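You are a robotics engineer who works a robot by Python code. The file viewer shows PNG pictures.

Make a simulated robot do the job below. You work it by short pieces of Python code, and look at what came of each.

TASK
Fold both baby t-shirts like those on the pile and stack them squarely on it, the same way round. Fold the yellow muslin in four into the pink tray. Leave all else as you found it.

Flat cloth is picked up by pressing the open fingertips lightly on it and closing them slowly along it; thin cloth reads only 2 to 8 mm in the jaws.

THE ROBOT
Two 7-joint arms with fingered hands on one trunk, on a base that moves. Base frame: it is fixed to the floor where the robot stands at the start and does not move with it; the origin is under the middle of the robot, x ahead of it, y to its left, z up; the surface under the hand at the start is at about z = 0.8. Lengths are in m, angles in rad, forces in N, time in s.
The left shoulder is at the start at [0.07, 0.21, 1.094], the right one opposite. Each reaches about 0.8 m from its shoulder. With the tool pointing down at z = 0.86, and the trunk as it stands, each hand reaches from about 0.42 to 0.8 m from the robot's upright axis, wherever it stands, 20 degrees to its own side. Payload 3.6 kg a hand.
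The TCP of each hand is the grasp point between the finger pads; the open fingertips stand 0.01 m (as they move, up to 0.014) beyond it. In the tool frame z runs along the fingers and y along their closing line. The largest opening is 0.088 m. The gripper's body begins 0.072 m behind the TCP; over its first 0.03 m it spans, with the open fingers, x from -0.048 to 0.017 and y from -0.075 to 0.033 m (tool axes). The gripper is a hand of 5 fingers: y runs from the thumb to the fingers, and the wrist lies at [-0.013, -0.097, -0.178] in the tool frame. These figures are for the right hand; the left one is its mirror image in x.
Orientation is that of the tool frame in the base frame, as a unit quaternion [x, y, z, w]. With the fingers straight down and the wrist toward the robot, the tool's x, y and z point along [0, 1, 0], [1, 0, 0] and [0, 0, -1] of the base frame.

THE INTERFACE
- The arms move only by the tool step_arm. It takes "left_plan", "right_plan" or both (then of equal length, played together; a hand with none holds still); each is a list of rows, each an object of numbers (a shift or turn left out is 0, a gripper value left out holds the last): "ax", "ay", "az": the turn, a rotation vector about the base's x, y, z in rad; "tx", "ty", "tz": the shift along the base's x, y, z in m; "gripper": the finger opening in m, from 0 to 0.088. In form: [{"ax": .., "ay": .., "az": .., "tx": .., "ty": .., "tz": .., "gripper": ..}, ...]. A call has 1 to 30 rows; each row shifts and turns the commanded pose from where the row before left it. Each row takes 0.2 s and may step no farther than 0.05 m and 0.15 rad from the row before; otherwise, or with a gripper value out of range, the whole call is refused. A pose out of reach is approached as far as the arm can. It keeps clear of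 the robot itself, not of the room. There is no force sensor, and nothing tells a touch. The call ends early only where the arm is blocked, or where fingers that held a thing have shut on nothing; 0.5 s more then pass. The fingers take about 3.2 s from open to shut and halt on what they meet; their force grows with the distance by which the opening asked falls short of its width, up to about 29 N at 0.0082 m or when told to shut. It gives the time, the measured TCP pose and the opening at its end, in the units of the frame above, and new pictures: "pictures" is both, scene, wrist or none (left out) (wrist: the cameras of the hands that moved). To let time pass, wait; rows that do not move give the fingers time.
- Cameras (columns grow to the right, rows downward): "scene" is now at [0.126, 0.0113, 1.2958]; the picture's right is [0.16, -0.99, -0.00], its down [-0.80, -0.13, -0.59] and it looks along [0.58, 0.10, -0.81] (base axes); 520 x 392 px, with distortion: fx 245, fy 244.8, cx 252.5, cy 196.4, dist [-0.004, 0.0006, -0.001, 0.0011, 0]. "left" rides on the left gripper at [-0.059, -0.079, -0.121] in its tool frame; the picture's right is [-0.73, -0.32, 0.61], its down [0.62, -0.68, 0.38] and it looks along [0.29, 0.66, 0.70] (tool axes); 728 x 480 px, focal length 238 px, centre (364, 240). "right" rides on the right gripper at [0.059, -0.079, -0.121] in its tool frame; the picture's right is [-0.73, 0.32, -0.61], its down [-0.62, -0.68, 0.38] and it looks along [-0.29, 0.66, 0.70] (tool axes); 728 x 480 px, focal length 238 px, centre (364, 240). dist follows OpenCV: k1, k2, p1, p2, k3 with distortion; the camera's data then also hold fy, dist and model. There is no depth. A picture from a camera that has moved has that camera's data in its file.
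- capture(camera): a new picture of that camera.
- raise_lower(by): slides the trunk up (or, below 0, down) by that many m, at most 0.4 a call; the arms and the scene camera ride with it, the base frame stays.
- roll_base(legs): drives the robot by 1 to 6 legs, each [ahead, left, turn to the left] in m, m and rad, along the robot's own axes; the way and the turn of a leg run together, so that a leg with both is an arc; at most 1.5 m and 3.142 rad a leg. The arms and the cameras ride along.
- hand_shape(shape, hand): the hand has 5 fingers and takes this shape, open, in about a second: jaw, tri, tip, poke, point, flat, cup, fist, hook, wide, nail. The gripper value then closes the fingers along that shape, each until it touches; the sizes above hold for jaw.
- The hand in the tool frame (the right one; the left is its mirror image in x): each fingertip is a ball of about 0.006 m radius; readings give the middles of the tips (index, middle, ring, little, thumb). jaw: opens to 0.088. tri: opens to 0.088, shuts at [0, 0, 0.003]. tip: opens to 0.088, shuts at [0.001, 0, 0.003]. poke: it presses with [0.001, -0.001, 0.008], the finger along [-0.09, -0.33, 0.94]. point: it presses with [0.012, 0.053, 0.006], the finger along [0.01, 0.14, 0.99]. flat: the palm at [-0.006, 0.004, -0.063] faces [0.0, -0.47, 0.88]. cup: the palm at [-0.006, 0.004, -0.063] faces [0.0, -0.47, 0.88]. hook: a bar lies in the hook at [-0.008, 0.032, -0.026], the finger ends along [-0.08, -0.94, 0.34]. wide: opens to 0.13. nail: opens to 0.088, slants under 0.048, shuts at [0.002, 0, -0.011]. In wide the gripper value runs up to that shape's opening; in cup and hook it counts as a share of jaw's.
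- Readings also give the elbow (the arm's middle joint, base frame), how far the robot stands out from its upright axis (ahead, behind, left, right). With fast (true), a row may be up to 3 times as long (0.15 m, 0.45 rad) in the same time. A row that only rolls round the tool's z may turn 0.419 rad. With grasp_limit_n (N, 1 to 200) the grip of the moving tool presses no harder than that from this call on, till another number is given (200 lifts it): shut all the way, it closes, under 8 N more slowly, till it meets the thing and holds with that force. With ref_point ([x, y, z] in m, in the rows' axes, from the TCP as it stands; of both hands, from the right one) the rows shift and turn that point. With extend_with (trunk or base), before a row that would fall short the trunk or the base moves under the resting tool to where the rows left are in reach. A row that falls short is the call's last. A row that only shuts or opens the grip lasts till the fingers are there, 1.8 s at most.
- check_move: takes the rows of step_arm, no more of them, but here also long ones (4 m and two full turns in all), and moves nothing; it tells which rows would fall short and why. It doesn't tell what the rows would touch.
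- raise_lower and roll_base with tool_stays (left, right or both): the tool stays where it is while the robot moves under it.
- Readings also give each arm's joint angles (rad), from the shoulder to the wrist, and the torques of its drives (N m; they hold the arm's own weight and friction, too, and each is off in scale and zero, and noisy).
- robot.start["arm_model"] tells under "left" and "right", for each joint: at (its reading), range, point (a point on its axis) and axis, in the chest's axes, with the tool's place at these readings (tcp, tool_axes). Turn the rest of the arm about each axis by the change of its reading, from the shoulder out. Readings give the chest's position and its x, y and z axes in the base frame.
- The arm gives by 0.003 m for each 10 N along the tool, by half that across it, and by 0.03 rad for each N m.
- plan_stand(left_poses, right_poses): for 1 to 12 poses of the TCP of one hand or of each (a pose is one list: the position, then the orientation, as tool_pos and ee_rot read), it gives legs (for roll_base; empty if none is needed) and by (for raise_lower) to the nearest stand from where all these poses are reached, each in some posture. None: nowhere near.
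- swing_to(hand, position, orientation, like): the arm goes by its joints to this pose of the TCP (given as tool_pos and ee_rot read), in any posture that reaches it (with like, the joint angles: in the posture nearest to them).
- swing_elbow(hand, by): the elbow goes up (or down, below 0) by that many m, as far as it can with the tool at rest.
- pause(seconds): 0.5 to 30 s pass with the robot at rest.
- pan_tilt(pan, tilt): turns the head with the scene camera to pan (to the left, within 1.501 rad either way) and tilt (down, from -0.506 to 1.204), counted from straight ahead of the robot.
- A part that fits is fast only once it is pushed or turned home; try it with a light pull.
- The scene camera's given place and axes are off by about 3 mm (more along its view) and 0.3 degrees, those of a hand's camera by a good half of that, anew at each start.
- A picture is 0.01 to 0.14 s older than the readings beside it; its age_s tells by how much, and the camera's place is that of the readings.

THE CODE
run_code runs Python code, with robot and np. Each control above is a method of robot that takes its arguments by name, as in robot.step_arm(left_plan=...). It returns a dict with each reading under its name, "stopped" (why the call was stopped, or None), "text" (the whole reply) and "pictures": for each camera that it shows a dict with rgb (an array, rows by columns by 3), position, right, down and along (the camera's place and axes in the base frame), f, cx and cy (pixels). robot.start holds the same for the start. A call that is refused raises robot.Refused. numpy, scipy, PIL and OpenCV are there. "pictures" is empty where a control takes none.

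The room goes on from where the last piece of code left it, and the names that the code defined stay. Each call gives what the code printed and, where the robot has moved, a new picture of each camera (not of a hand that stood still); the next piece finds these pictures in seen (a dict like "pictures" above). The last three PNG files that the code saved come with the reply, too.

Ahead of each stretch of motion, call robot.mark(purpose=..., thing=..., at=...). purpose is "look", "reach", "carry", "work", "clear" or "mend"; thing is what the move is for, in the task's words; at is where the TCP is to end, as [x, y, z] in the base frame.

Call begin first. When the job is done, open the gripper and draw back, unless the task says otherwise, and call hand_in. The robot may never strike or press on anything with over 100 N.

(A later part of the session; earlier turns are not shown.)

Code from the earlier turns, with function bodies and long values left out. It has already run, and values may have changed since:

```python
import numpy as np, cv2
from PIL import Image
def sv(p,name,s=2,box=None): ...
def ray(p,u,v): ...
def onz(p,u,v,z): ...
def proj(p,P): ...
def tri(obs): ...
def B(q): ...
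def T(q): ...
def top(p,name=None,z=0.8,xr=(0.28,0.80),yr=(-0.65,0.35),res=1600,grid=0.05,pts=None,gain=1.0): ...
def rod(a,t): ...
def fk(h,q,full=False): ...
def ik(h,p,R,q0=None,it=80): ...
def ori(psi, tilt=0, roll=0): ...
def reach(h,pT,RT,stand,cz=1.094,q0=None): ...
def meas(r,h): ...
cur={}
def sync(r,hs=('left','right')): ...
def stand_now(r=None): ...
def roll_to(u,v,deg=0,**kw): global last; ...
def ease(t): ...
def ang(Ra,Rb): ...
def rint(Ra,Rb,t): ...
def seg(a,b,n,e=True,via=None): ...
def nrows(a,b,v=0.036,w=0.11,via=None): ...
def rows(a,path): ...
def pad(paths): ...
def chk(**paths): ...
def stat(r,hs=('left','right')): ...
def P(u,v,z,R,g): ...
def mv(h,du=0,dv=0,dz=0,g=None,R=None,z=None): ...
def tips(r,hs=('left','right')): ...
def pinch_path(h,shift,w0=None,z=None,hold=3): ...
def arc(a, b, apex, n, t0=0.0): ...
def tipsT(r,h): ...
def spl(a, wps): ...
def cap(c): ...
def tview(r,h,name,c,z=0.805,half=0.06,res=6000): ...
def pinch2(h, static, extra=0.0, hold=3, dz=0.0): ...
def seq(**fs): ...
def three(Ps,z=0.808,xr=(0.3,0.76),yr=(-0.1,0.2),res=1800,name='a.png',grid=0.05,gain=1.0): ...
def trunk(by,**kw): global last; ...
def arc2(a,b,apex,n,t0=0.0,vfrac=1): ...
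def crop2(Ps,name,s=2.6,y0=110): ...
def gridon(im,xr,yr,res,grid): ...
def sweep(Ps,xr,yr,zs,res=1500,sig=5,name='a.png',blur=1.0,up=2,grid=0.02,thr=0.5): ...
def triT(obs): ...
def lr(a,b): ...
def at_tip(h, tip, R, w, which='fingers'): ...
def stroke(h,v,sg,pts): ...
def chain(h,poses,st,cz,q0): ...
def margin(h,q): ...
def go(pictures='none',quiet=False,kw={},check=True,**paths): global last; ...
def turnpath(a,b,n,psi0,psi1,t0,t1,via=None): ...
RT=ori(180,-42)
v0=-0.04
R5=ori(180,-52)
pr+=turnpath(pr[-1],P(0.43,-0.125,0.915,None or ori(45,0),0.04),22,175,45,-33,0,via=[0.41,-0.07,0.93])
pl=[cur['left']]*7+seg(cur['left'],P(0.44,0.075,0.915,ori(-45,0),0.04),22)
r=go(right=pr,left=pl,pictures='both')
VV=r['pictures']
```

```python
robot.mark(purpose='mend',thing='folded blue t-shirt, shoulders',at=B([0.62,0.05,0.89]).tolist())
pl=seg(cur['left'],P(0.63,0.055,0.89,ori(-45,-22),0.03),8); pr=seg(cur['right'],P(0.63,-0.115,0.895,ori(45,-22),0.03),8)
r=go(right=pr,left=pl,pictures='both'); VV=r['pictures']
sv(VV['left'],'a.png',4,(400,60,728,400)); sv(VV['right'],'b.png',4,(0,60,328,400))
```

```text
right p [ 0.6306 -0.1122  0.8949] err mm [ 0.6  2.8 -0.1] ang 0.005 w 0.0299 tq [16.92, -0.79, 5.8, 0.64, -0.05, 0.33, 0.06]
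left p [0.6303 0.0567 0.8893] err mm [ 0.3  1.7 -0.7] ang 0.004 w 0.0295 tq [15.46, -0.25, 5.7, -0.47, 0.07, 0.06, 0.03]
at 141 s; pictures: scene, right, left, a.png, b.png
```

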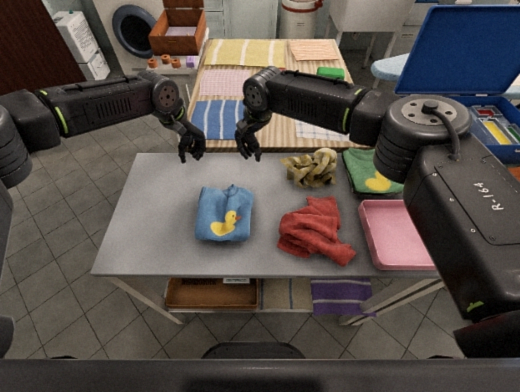

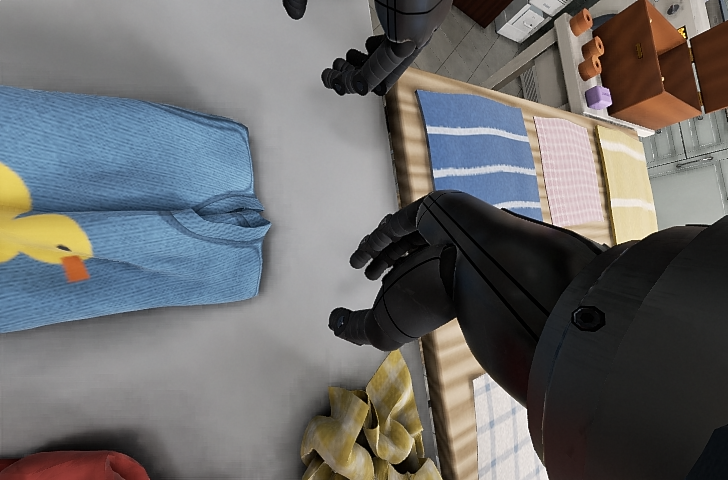

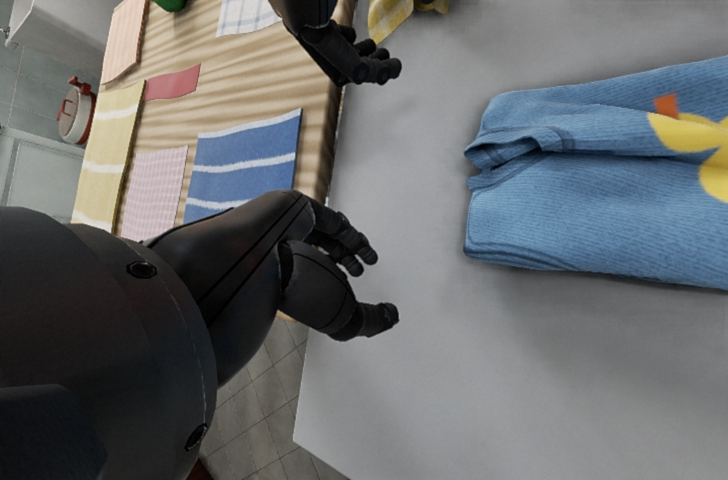

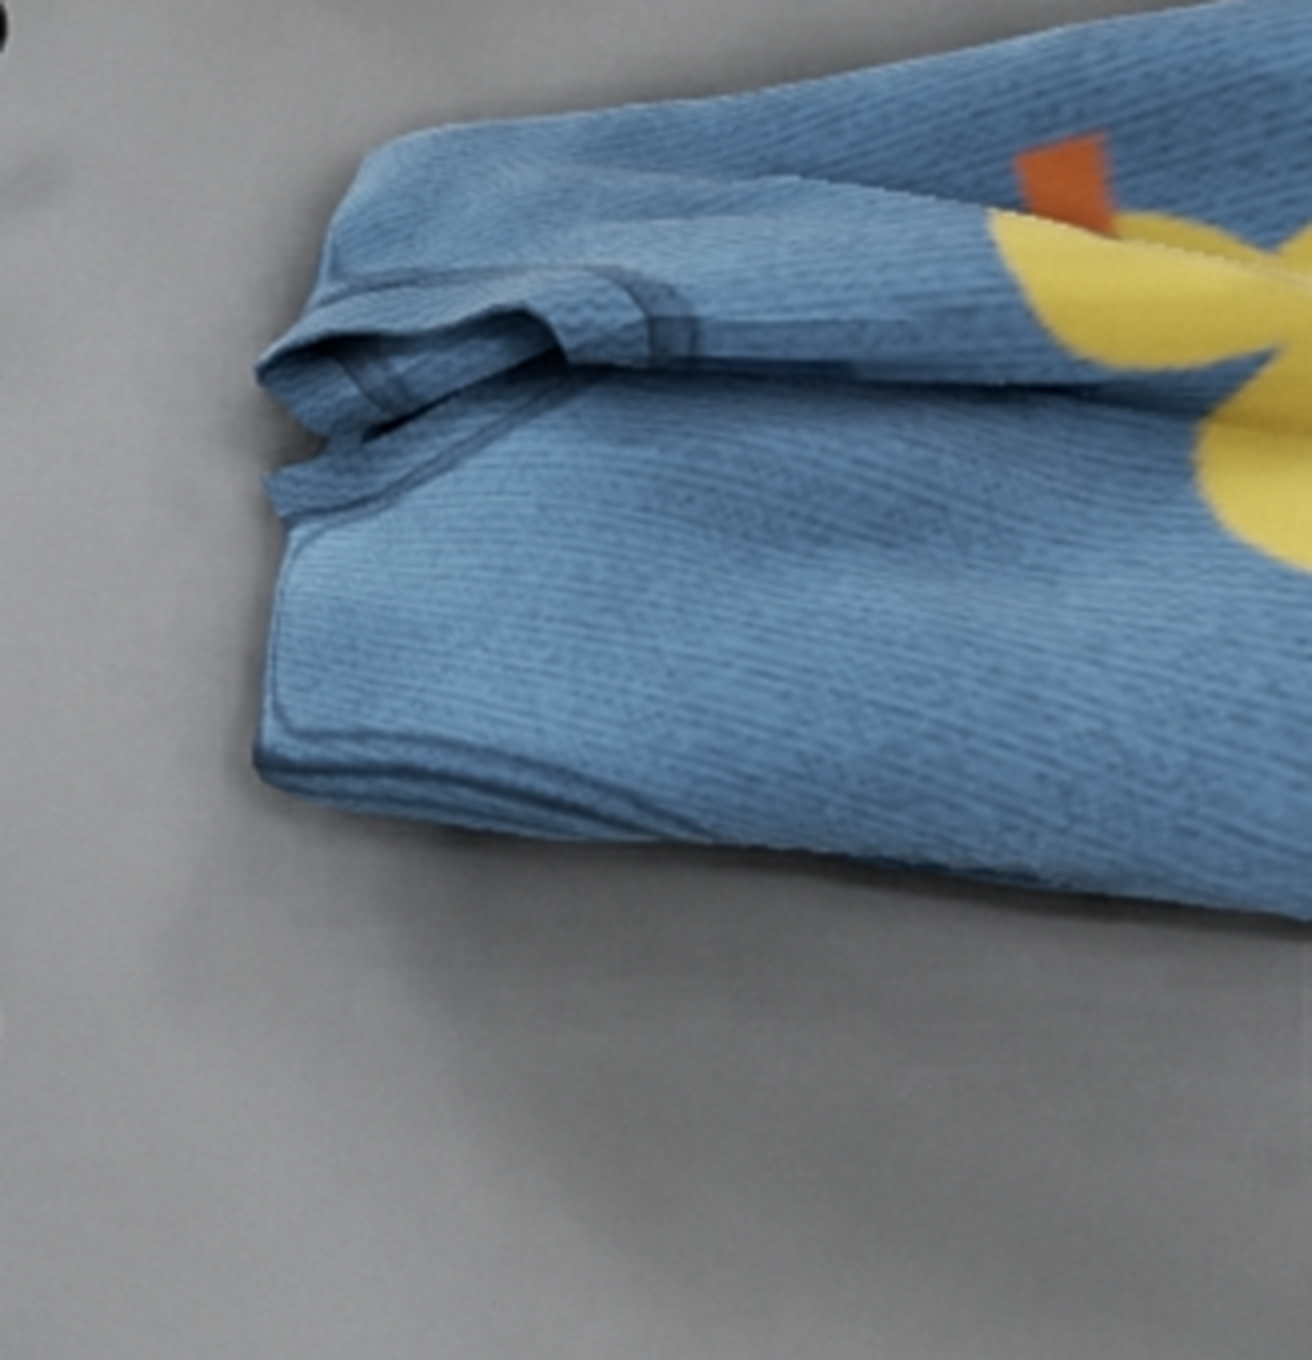

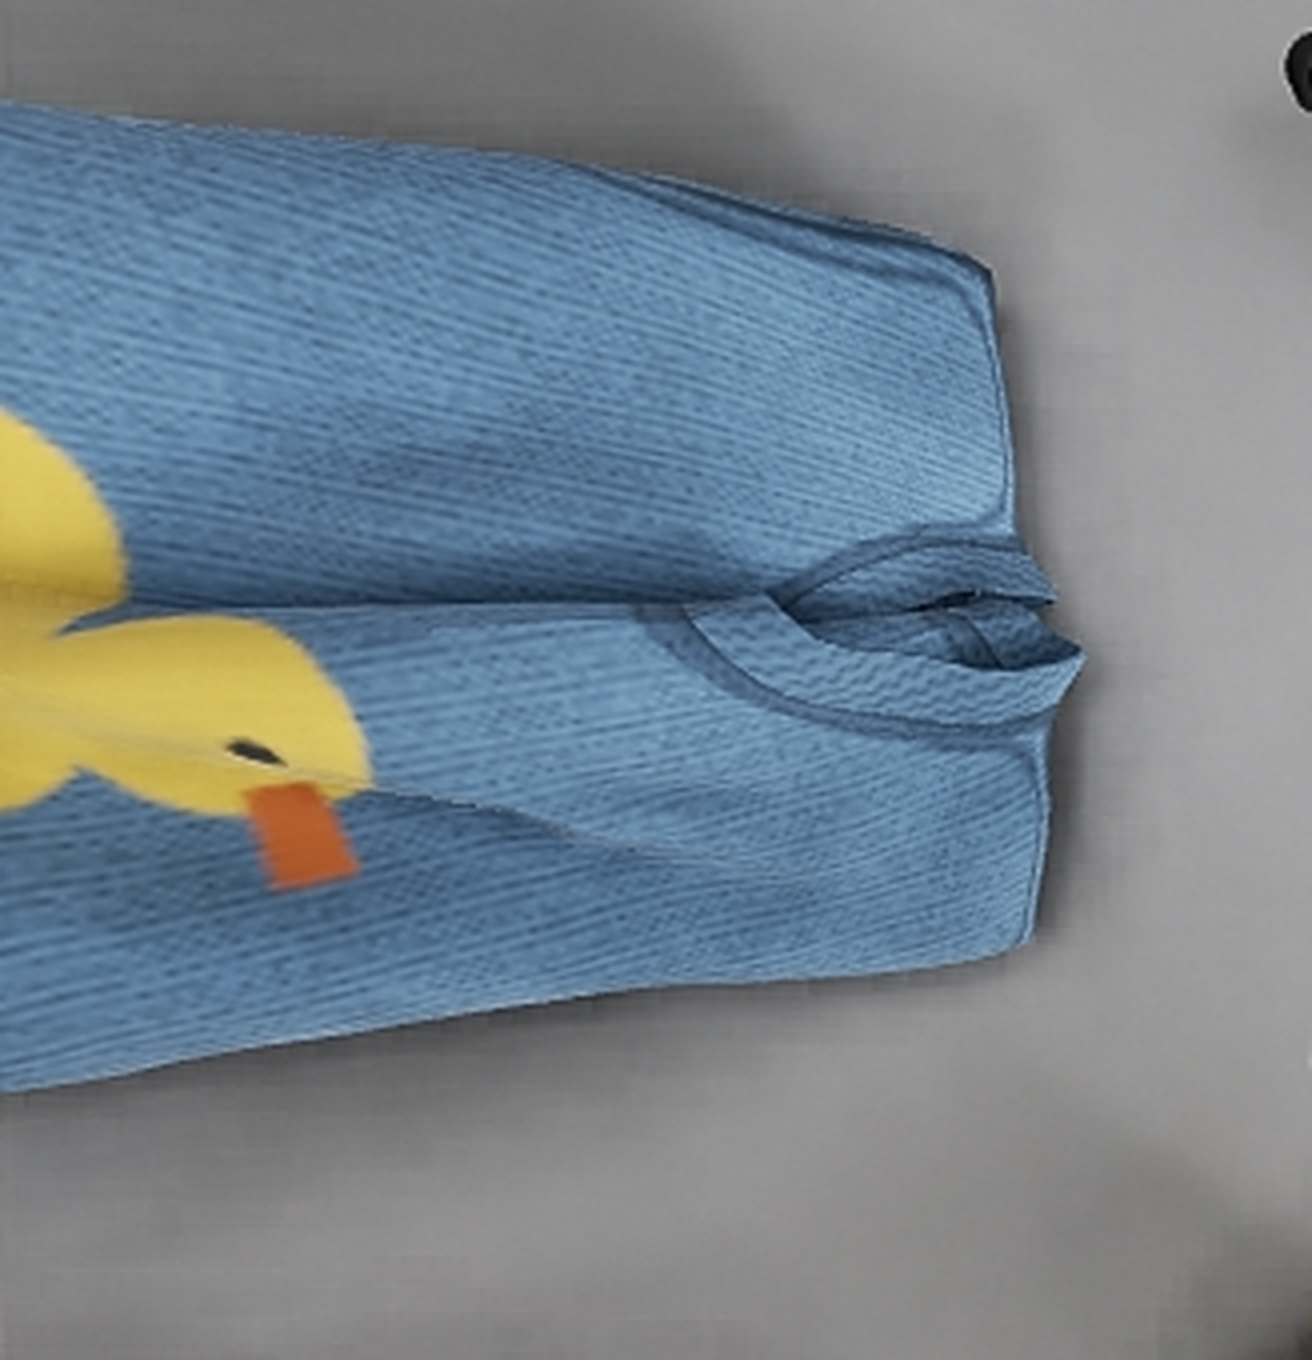

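```python
def tipose(h,tip,R,g=0.004):
    a=at_tip(h,tip,R,g); return (a[0],a[1],g)
RLp=ori(-45,12); RRp=ori(45,12); g=0.014
def pushpath(h,v,R):
    return spl(cur[h],[(tipose(h,[0.50,v+(0.03 if h=='left' else -0.02),0.90],rint(cur[h][1],R,0.6),g),5),(tipose(h,[0.402,v,0.865],R,g),5),(tipose(h,[0.395,v,0.812],R,g),4),(tipose(h,[0.43,v,0.811],R,g),3),(tipose(h,[0.548,v,0.811],R,g),9),(tipose(h,[0.535,v,0.83],R,g),2),(tipose(h,[0.55,v,0.875],R,g),3)])
pl=pushpath('left',0.014,RLp); pr=pushpath('right',-0.080,RRp)
chk(left=pl,right=pr);
```

```text
every row is in reach
left fingertips at the last pose, as now bent (base frame): [[0.531, 0.145, 0.876], [0.538, 0.157, 0.876], [0.546, 0.169, 0.879], [0.551, 0.181, 0.89], [0.498, 0.17, 0.867]]
right fingertips at the last pose, as now bent (base frame): [[0.55, 0.075, 0.876], [0.562, 0.068, 0.876], [0.574, 0.061, 0.88], [0.585, 0.054, 0.89], [0.532, 0.036, 0.869]]
at 141 s; pictures: scene
```

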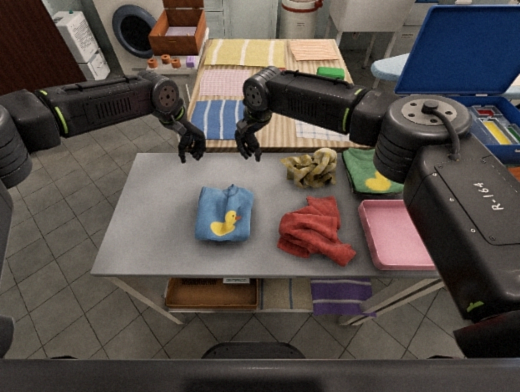

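```python
def pushpath(h,v,R):
    z=0.8125
    return spl(cur[h],[(tipose(h,[0.50,v+(0.03 if h=='left' else -0.02),0.90],rint(cur[h][1],R,0.6),g),5),(tipose(h,[0.402,v,0.865],R,g),5),(tipose(h,[0.393,v,z],R,g),4),(tipose(h,[0.42,v,z],R,g),2),(tipose(h,[0.545,v+0.05,z],R,g),10),(tipose(h,[0.532,v+0.05,0.83],R,g),2),(tipose(h,[0.55,v+0.05,0.885],R,g),3)])
pl=pushpath('left',0.014,RLp); pr=pushpath('right',-0.080,RRp)
robot.mark(purpose='mend',thing='folded blue t-shirt, push it away for room',at=B(pl[-1][0]).tolist())
r=go(left=pl[:30],right=pr[:30],pictures='both'); VV=r['pictures']
three([r['pictures'][c] for c in('scene','left','right')],z=0.822,xr=(0.47,0.77),yr=(-0.1,0.12),res=2500,grid=0.02)
```

```text
left p [0.5281 0.0739 0.8626] err mm [-0.4  1.9 -0.2] ang 0.005 w 0.0154 tq [10.75, -1.45, 5.24, 0.79, -0.04, 0.33, 0.01]
right p [ 0.5279 -0.0353  0.8629] err mm [-0.6  2.7  0.1] ang 0.004 w 0.0123 tq [13.88, -1.35, 7.05, 1.32, -0.35, 0.26, 0.04]
at 148 s; pictures: scene, right, left, a.png
```

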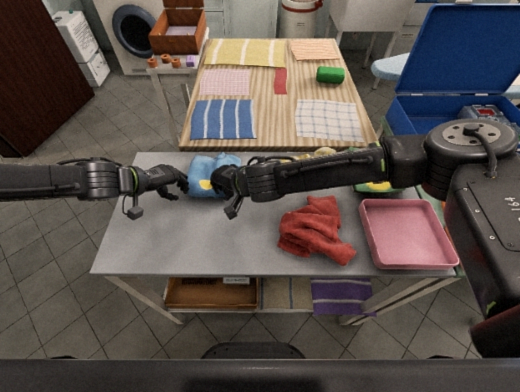

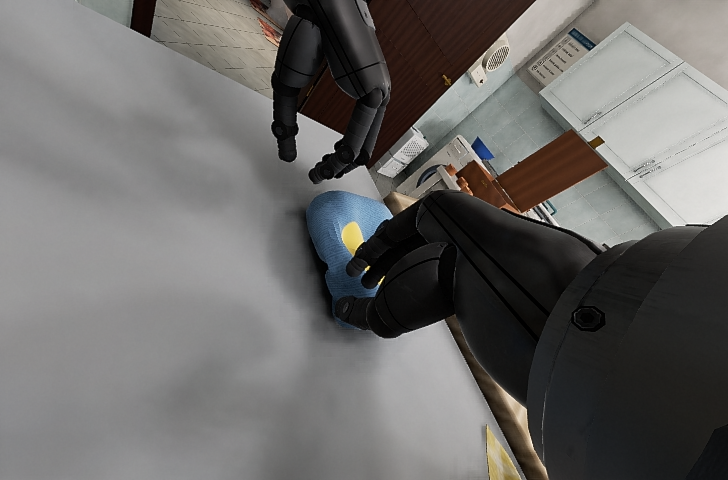

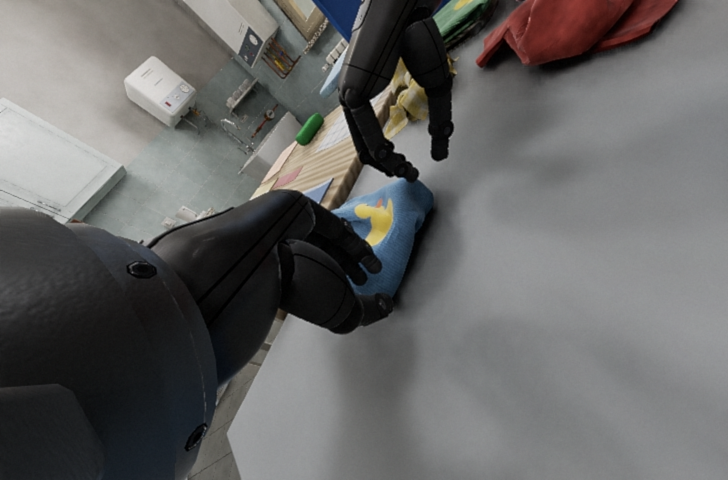

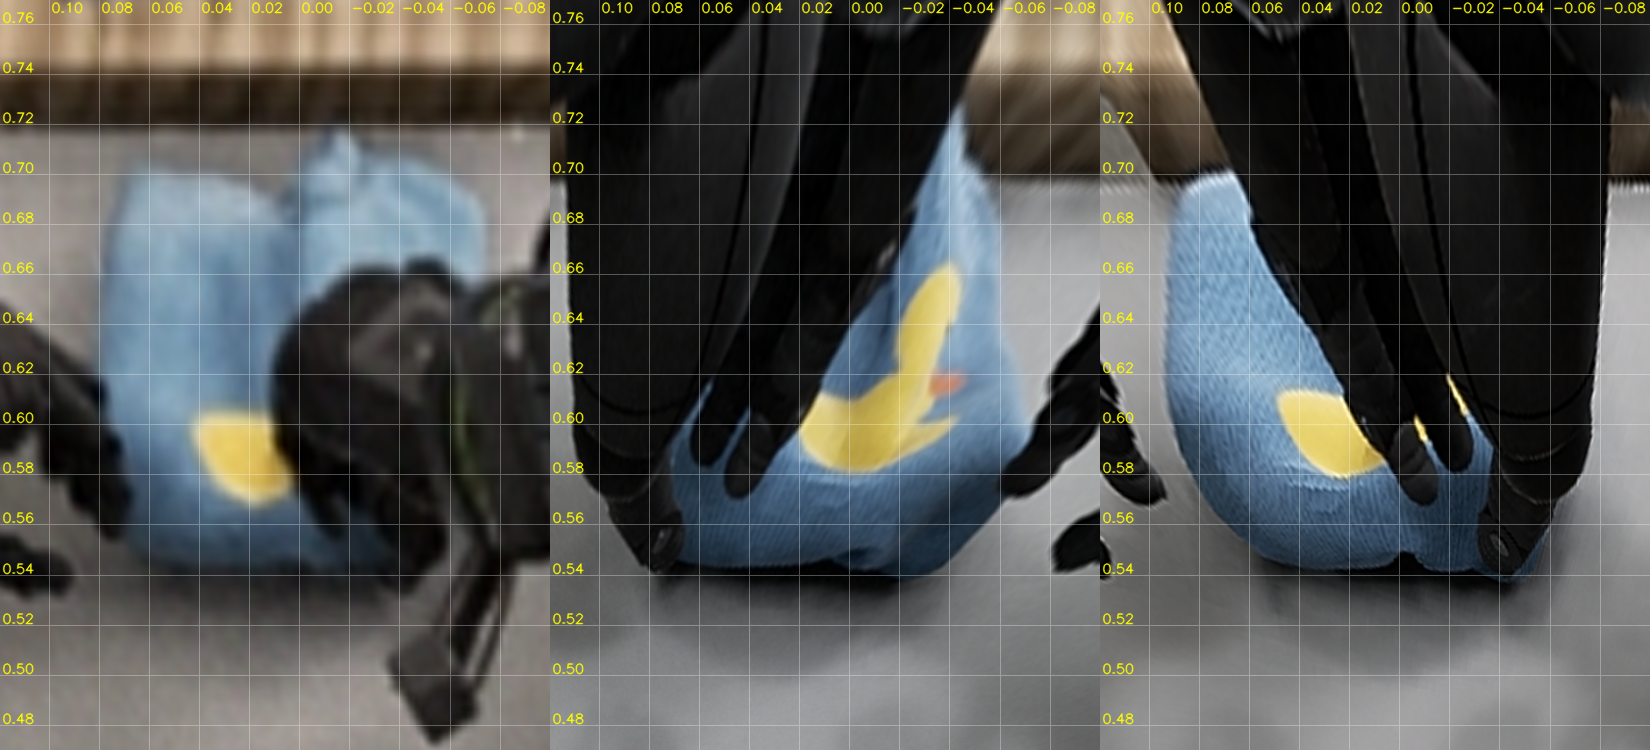

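```python
robot.mark(purpose='mend',thing='folded blue t-shirt, shoulders',at=B([0.70,0.065,0.87]).tolist())
r=roll_to(0.035,-0.01,0,tool_stays='both'); stat(r)
pl=seg(cur['left'],P(0.695,0.066,0.872,ori(-36,-20),0.028),8,via=[0.60,0.075,0.91]); pr=seg(cur['right'],P(0.695,-0.062,0.872,ori(36,-20),0.028),8,via=[0.60,-0.06,0.91])
r=go(right=pr,left=pl,pictures='both'); VV=r['pictures']
crop2([(VV,'left'),(VV,'right')],'b.png',y0=100)
out=sweep([VV['left'],VV['right']],(0.6,0.76),(-0.09,0.10),np.arange(0.795,0.865,0.001),res=2000,sig=6)
```

```text
stand [ 0.0364 -0.0068 -0.3438] None
left p [0.528  0.0756 0.8627] err mm [0. 0. 0.] ang 0.000 w 0.0154 tq [11.77, 0.76, 5.57, 1.3, -0.27, 0.24, 0.06]
right p [ 0.5275 -0.0333  0.8631] err mm [0. 0. 0.] ang 0.000 w 0.0123 tq [13.51, -0.21, 6.7, 2.06, -0.2, 0.29, 0.02]
right p [ 0.6955 -0.0612  0.8713] err mm [ 0.5  0.8 -0.7] ang 0.004 w 0.0253 tq [18.19, -0.73, 4.27, -0.92, 0.1, 0.23, 0.02]
left p [0.6955 0.0671 0.8712] err mm [ 0.5  1.1 -0.8] ang 0.004 w 0.0284 tq [17.95, 0.41, 3.52, -1.34, -0.01, 0.21, 0.03]
at 154 s; pictures: scene, right, left, b.png, a.png
```

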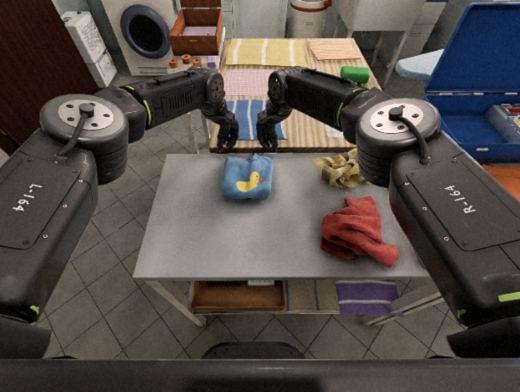

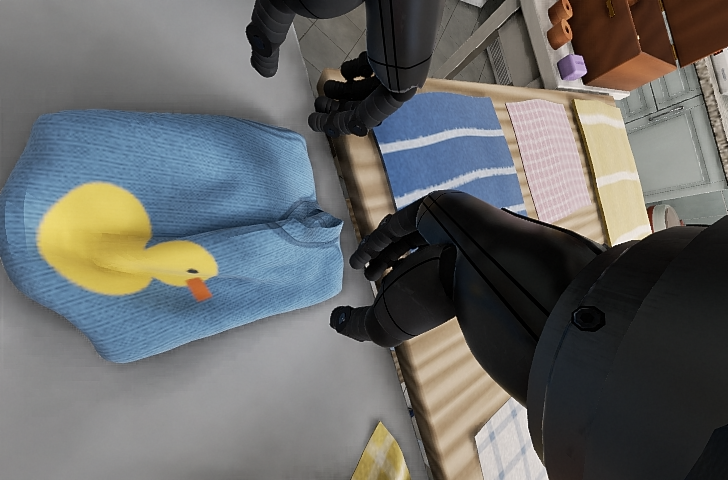

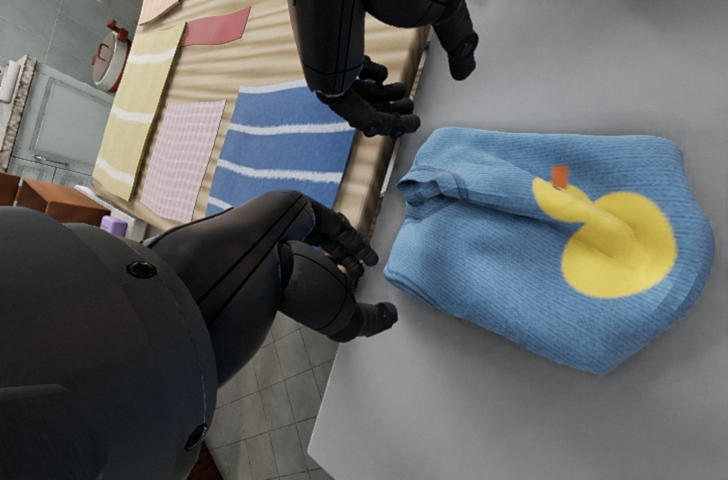

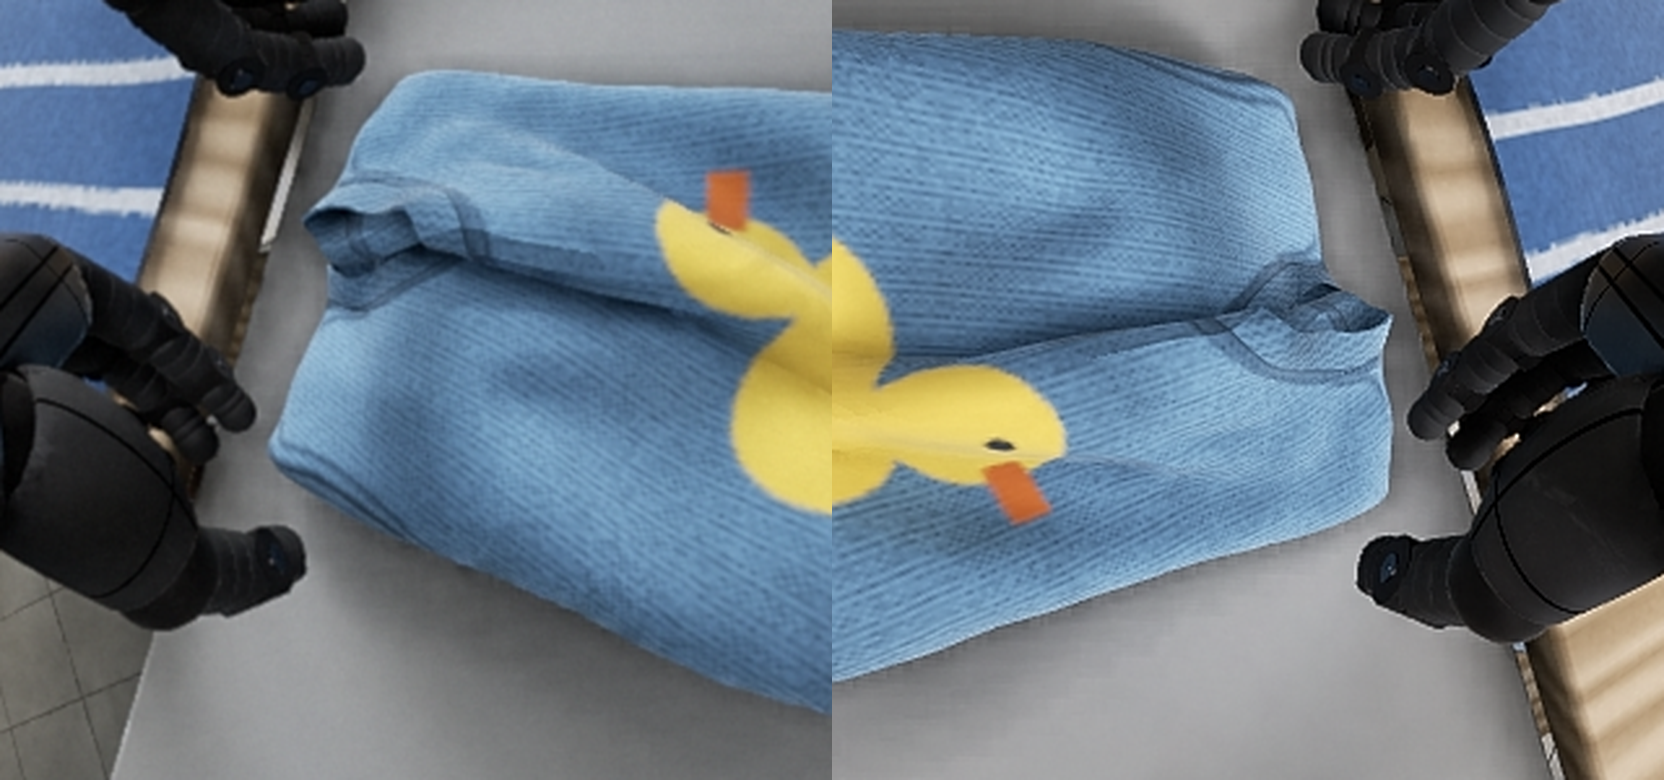

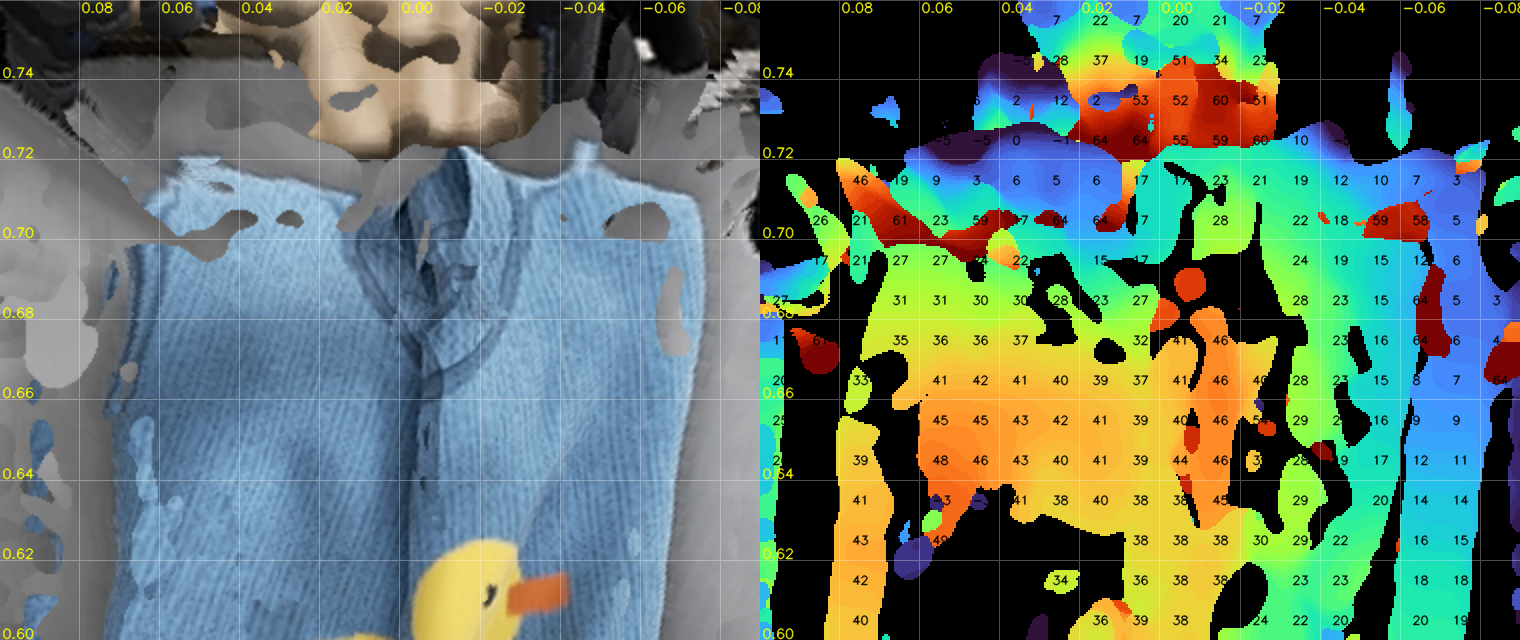

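```python
W=0.024
Lg=at_tip('left',[0.708,0.046,0.8105],ori(-28,-10),W); Rg=at_tip('right',[0.710,-0.046,0.8075],ori(28,-4),W)
pl=seg(cur['left'],Lg,8,via=Lg[0]+[-0.004,0,0.03]); pr=seg(cur['right'],Rg,8,via=Rg[0]+[-0.004,0,0.03])
r=go(left=pl,right=pr)
r=go(left=pinch2('left','thumb',extra=0.007,hold=4),right=pinch2('right','thumb',extra=0.007,hold=4),pictures='wrist'); A=r['pictures']
r=go(left=seg(cur['left'],mv('left',-0.010,0.008,0.04),5),right=seg(cur['right'],mv('right',-0.010,-0.008,0.04),5),pictures='wrist'); tips(r)
crop2([(A,'left'),(A,'right')],'a.png');crop2([(r['pictures'],'left'),(r['pictures'],'right')],'b.png')
```

```text
left p [0.6915 0.0533 0.8162] err mm [-0.4  1.  -0.4] ang 0.001 w 0.0235 tq [16.41, -0.43, 3.86, -1.4, -0.08, 0.26, 0.01]
right p [ 0.6922 -0.0521  0.8128] err mm [-1.2  0.5  1.1] ang 0.004 w 0.0251 tq [14.41, -1.43, 4.2, 0.06, 0.03, 0.1, 0.06]
left p [0.6819 0.0582 0.8165] err mm [-0.3  0.7 -0.1] ang 0.001 w 0.0 tq [16.54, -0.09, 4.21, -1.25, -0.07, 0.23, 0.04]
right p [ 0.6836 -0.0569  0.8124] err mm [-0.1  0.8  0.7] ang 0.003 w 0.0073 tq [15.64, -0.93, 4.81, -0.02, 0.04, 0.09, 0.02]
left p [0.671  0.0668 0.8564] err mm [-1.1  1.4 -0.2] ang 0.001 w 0.0 tq [16.31, -0.1, 4.86, -1.12, -0.13, 0.25, 0.03]
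right p [ 0.6735 -0.0651  0.852 ] err mm [-0.2  0.6  0.3] ang 0.002 w 0.007 tq [16.43, -1.4, 6.33, -0.68, -0.03, 0.31, -0.01]
  left [[-0.0057, 0.0041, 0.0035], [0.0103, 0.0015, 0.0035], [0.0232, 0.003, 0.0008], [0.0364, 0.0036, -0.0097], [-0.0004, -0.0032, 0.0019]]
  right [[0.005, 0.0082, 0.0024], [-0.0107, 0.007, 0.0018], [-0.0232, 0.004, 0.0015], [-0.0361, 0.0048, -0.0099], [0.0014, -0.0043, -0.0006]]
at 162 s; pictures: scene, right, left, a.png, b.png
```

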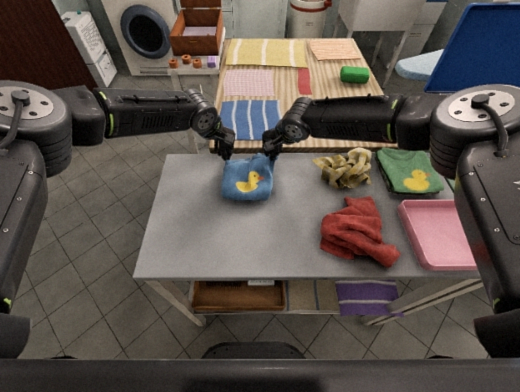

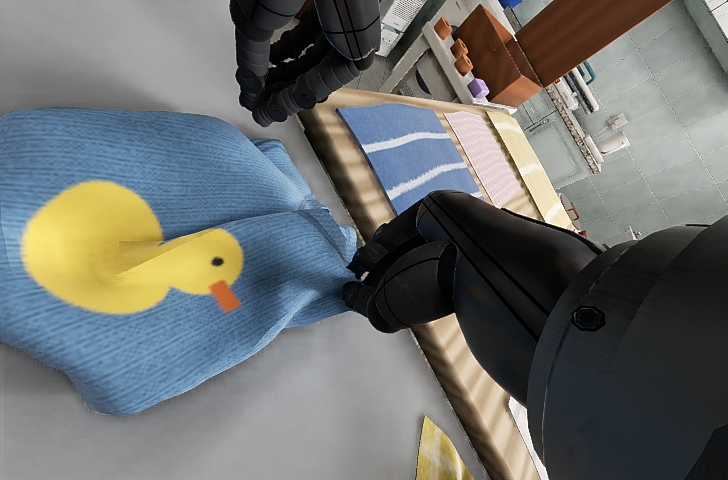

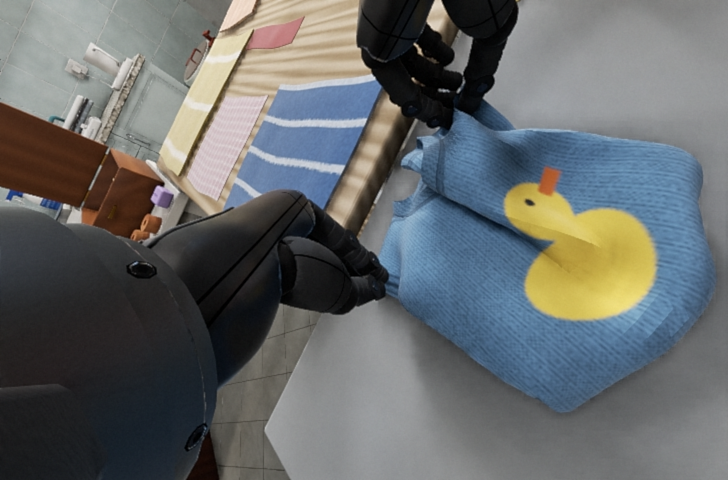

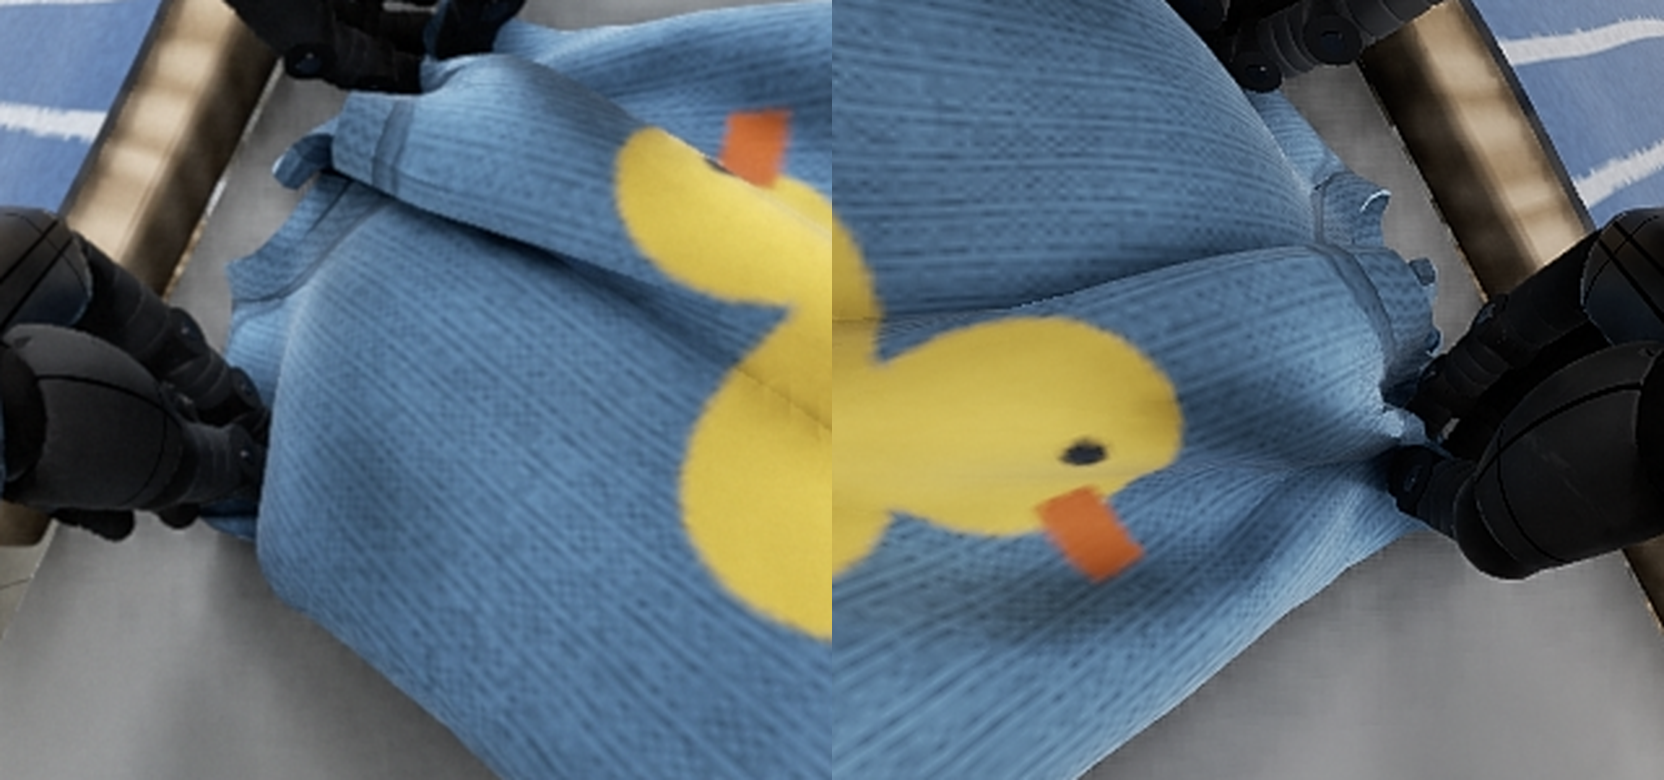

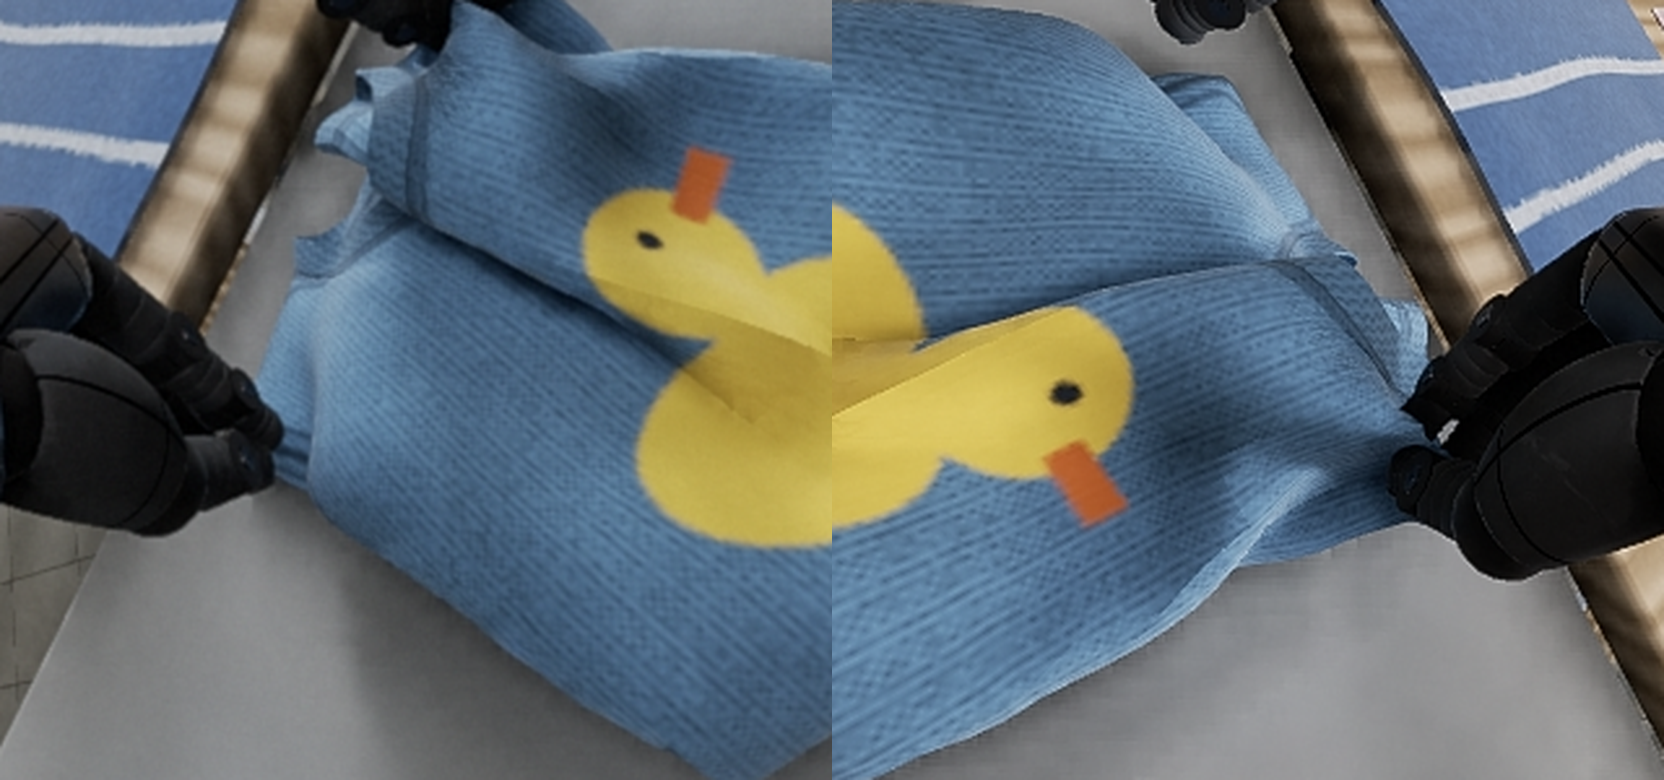

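```python
VV=r['pictures']
Image.fromarray(np.hstack([top(VV[c],None,z=0.806,xr=(0.62,0.76),yr=(-0.02,0.12),res=5000,grid=0.01,pts=tipsT(r,'left')) for c in('left','right')])).save('a.png')
```

```text
at 162 s; pictures: a.png
```

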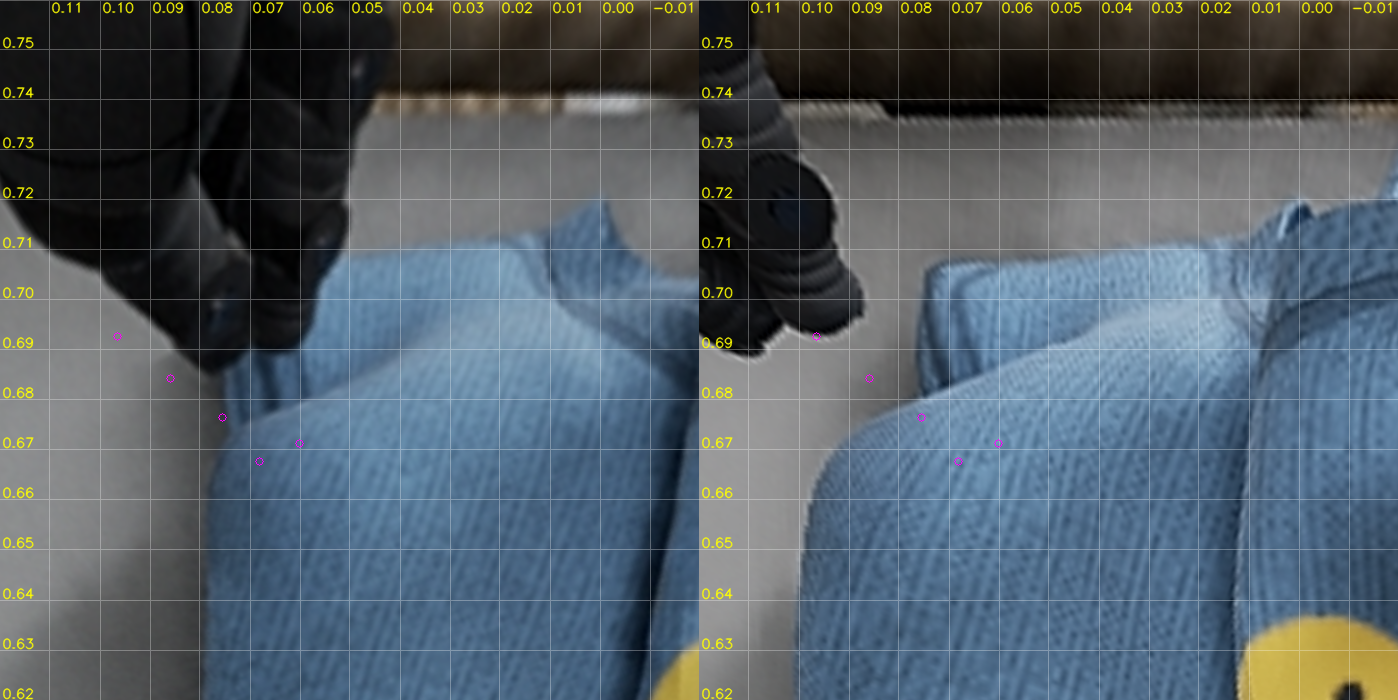

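```python
W=0.026
Lg=at_tip('left',[0.707,0.042,0.8065],ori(-28,-3),W)
pl=spl(cur['left'],[((Lg[0]+[-0.003,0.003,0.04],Lg[1],W),4),(Lg,6)])
r=go(left=pl)
r=go(left=pinch2('left','thumb',extra=0.007,hold=4),pictures='wrist'); A=r['pictures']
r=go(left=seg(cur['left'],mv('left',-0.010,0.008,0.04),5),pictures='wrist'); tips(r)
crop2([(A,'left'),(r['pictures'],'left')],'a.png')
```

```text
left p [0.6887 0.0504 0.8121] err mm [-0.7  1.3  1.6] ang 0.004 w 0.0235 tq [14.0, -0.63, 3.8, -1.05, -0.01, 0.0, -0.01]
left p [0.6788 0.0562 0.8112] err mm [-0.1  1.5  0.7] ang 0.004 w 0.0086 tq [14.22, 0.4, 3.81, -0.7, 0.02, -0.12, -0.01]
left p [0.6686 0.0642 0.8507] err mm [-0.3  1.5  0.2] ang 0.004 w 0.0084 tq [16.52, 0.57, 5.32, -0.68, -0.14, 0.2, 0.05]
  left [[-0.0045, 0.0093, 0.0018], [0.0087, 0.008, 0.0018], [0.0227, 0.0059, -0.0006], [0.0355, 0.0069, -0.01], [-0.0007, -0.0023, 0.0006]]
  right [[0.005, 0.0082, 0.0024], [-0.0107, 0.007, 0.0018], [-0.0232, 0.004, 0.0015], [-0.0361, 0.0048, -0.0099], [0.0014, -0.0043, -0.0006]]
at 171 s; pictures: scene, left, a.png
```

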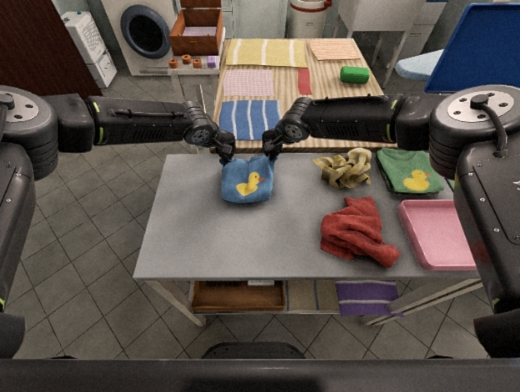

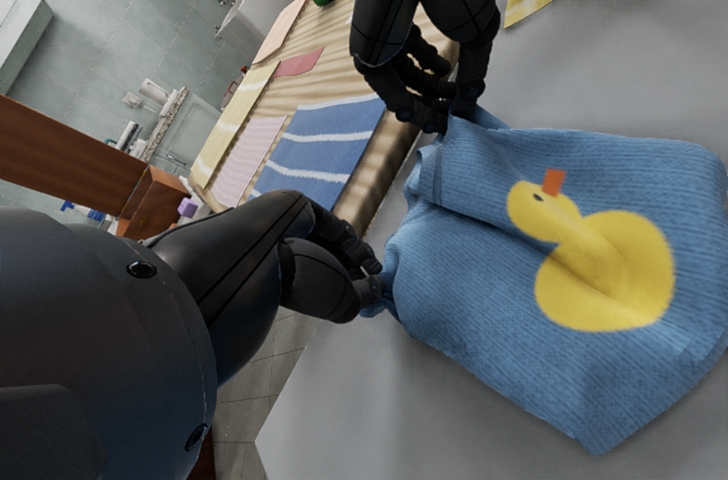

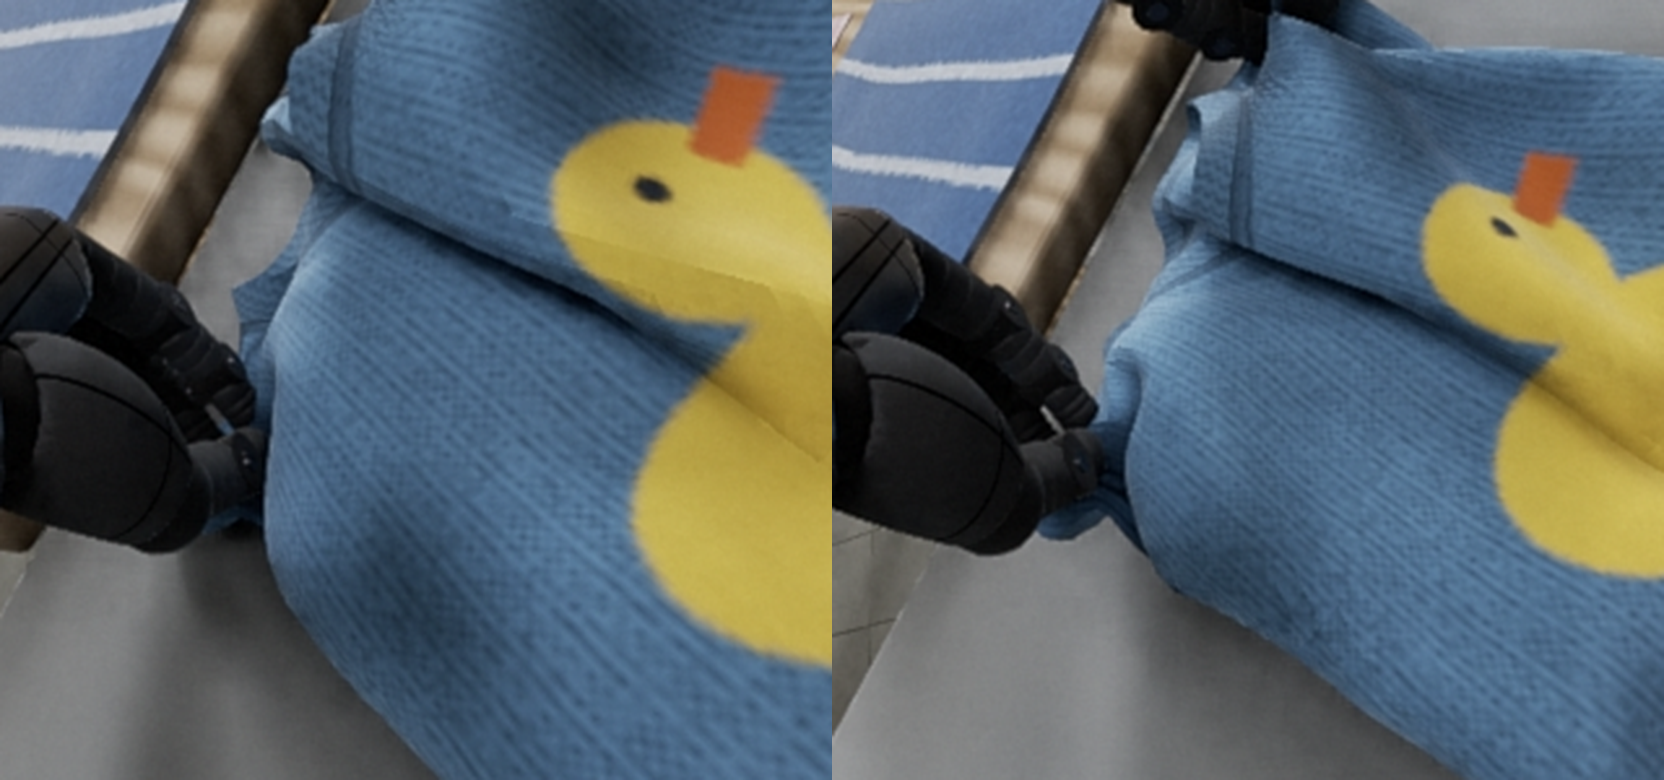

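```python
robot.mark(purpose='mend',thing='blue t-shirt, open the half fold',at=B([0.41,0.10,0.83]).tolist())
pl=spl(cur['left'],[(P(0.63,0.088,0.905,ori(-28,0),0),5),(P(0.555,0.101,0.945,ori(-28,0),0),6)])
pr=spl(cur['right'],[(P(0.63,-0.069,0.905,ori(28,0),0),5),(P(0.555,-0.071,0.945,ori(28,0),0),6)])
r=go(left=pl,right=pr,pictures='both'); VV=r['pictures']
crop2([(VV,'left'),(VV,'right')],'b.png',y0=40); sv(VV['scene'],'a.png',7,(170,110,330,240))
```

```text
left p [0.5547 0.1023 0.9451] err mm [-0.3  1.3  0.1] ang 0.007 w 0.0084 tq [11.91, -1.13, 5.9, -1.06, -0.24, -0.03, -0.01]
right p [ 0.5546 -0.0696  0.9456] err mm [-0.4  1.4  0.6] ang 0.006 w 0.0068 tq [13.61, -1.41, 6.46, -0.36, -0.28, 0.08, 0.02]
at 175 s; pictures: scene, right, left, b.png, a.png
```

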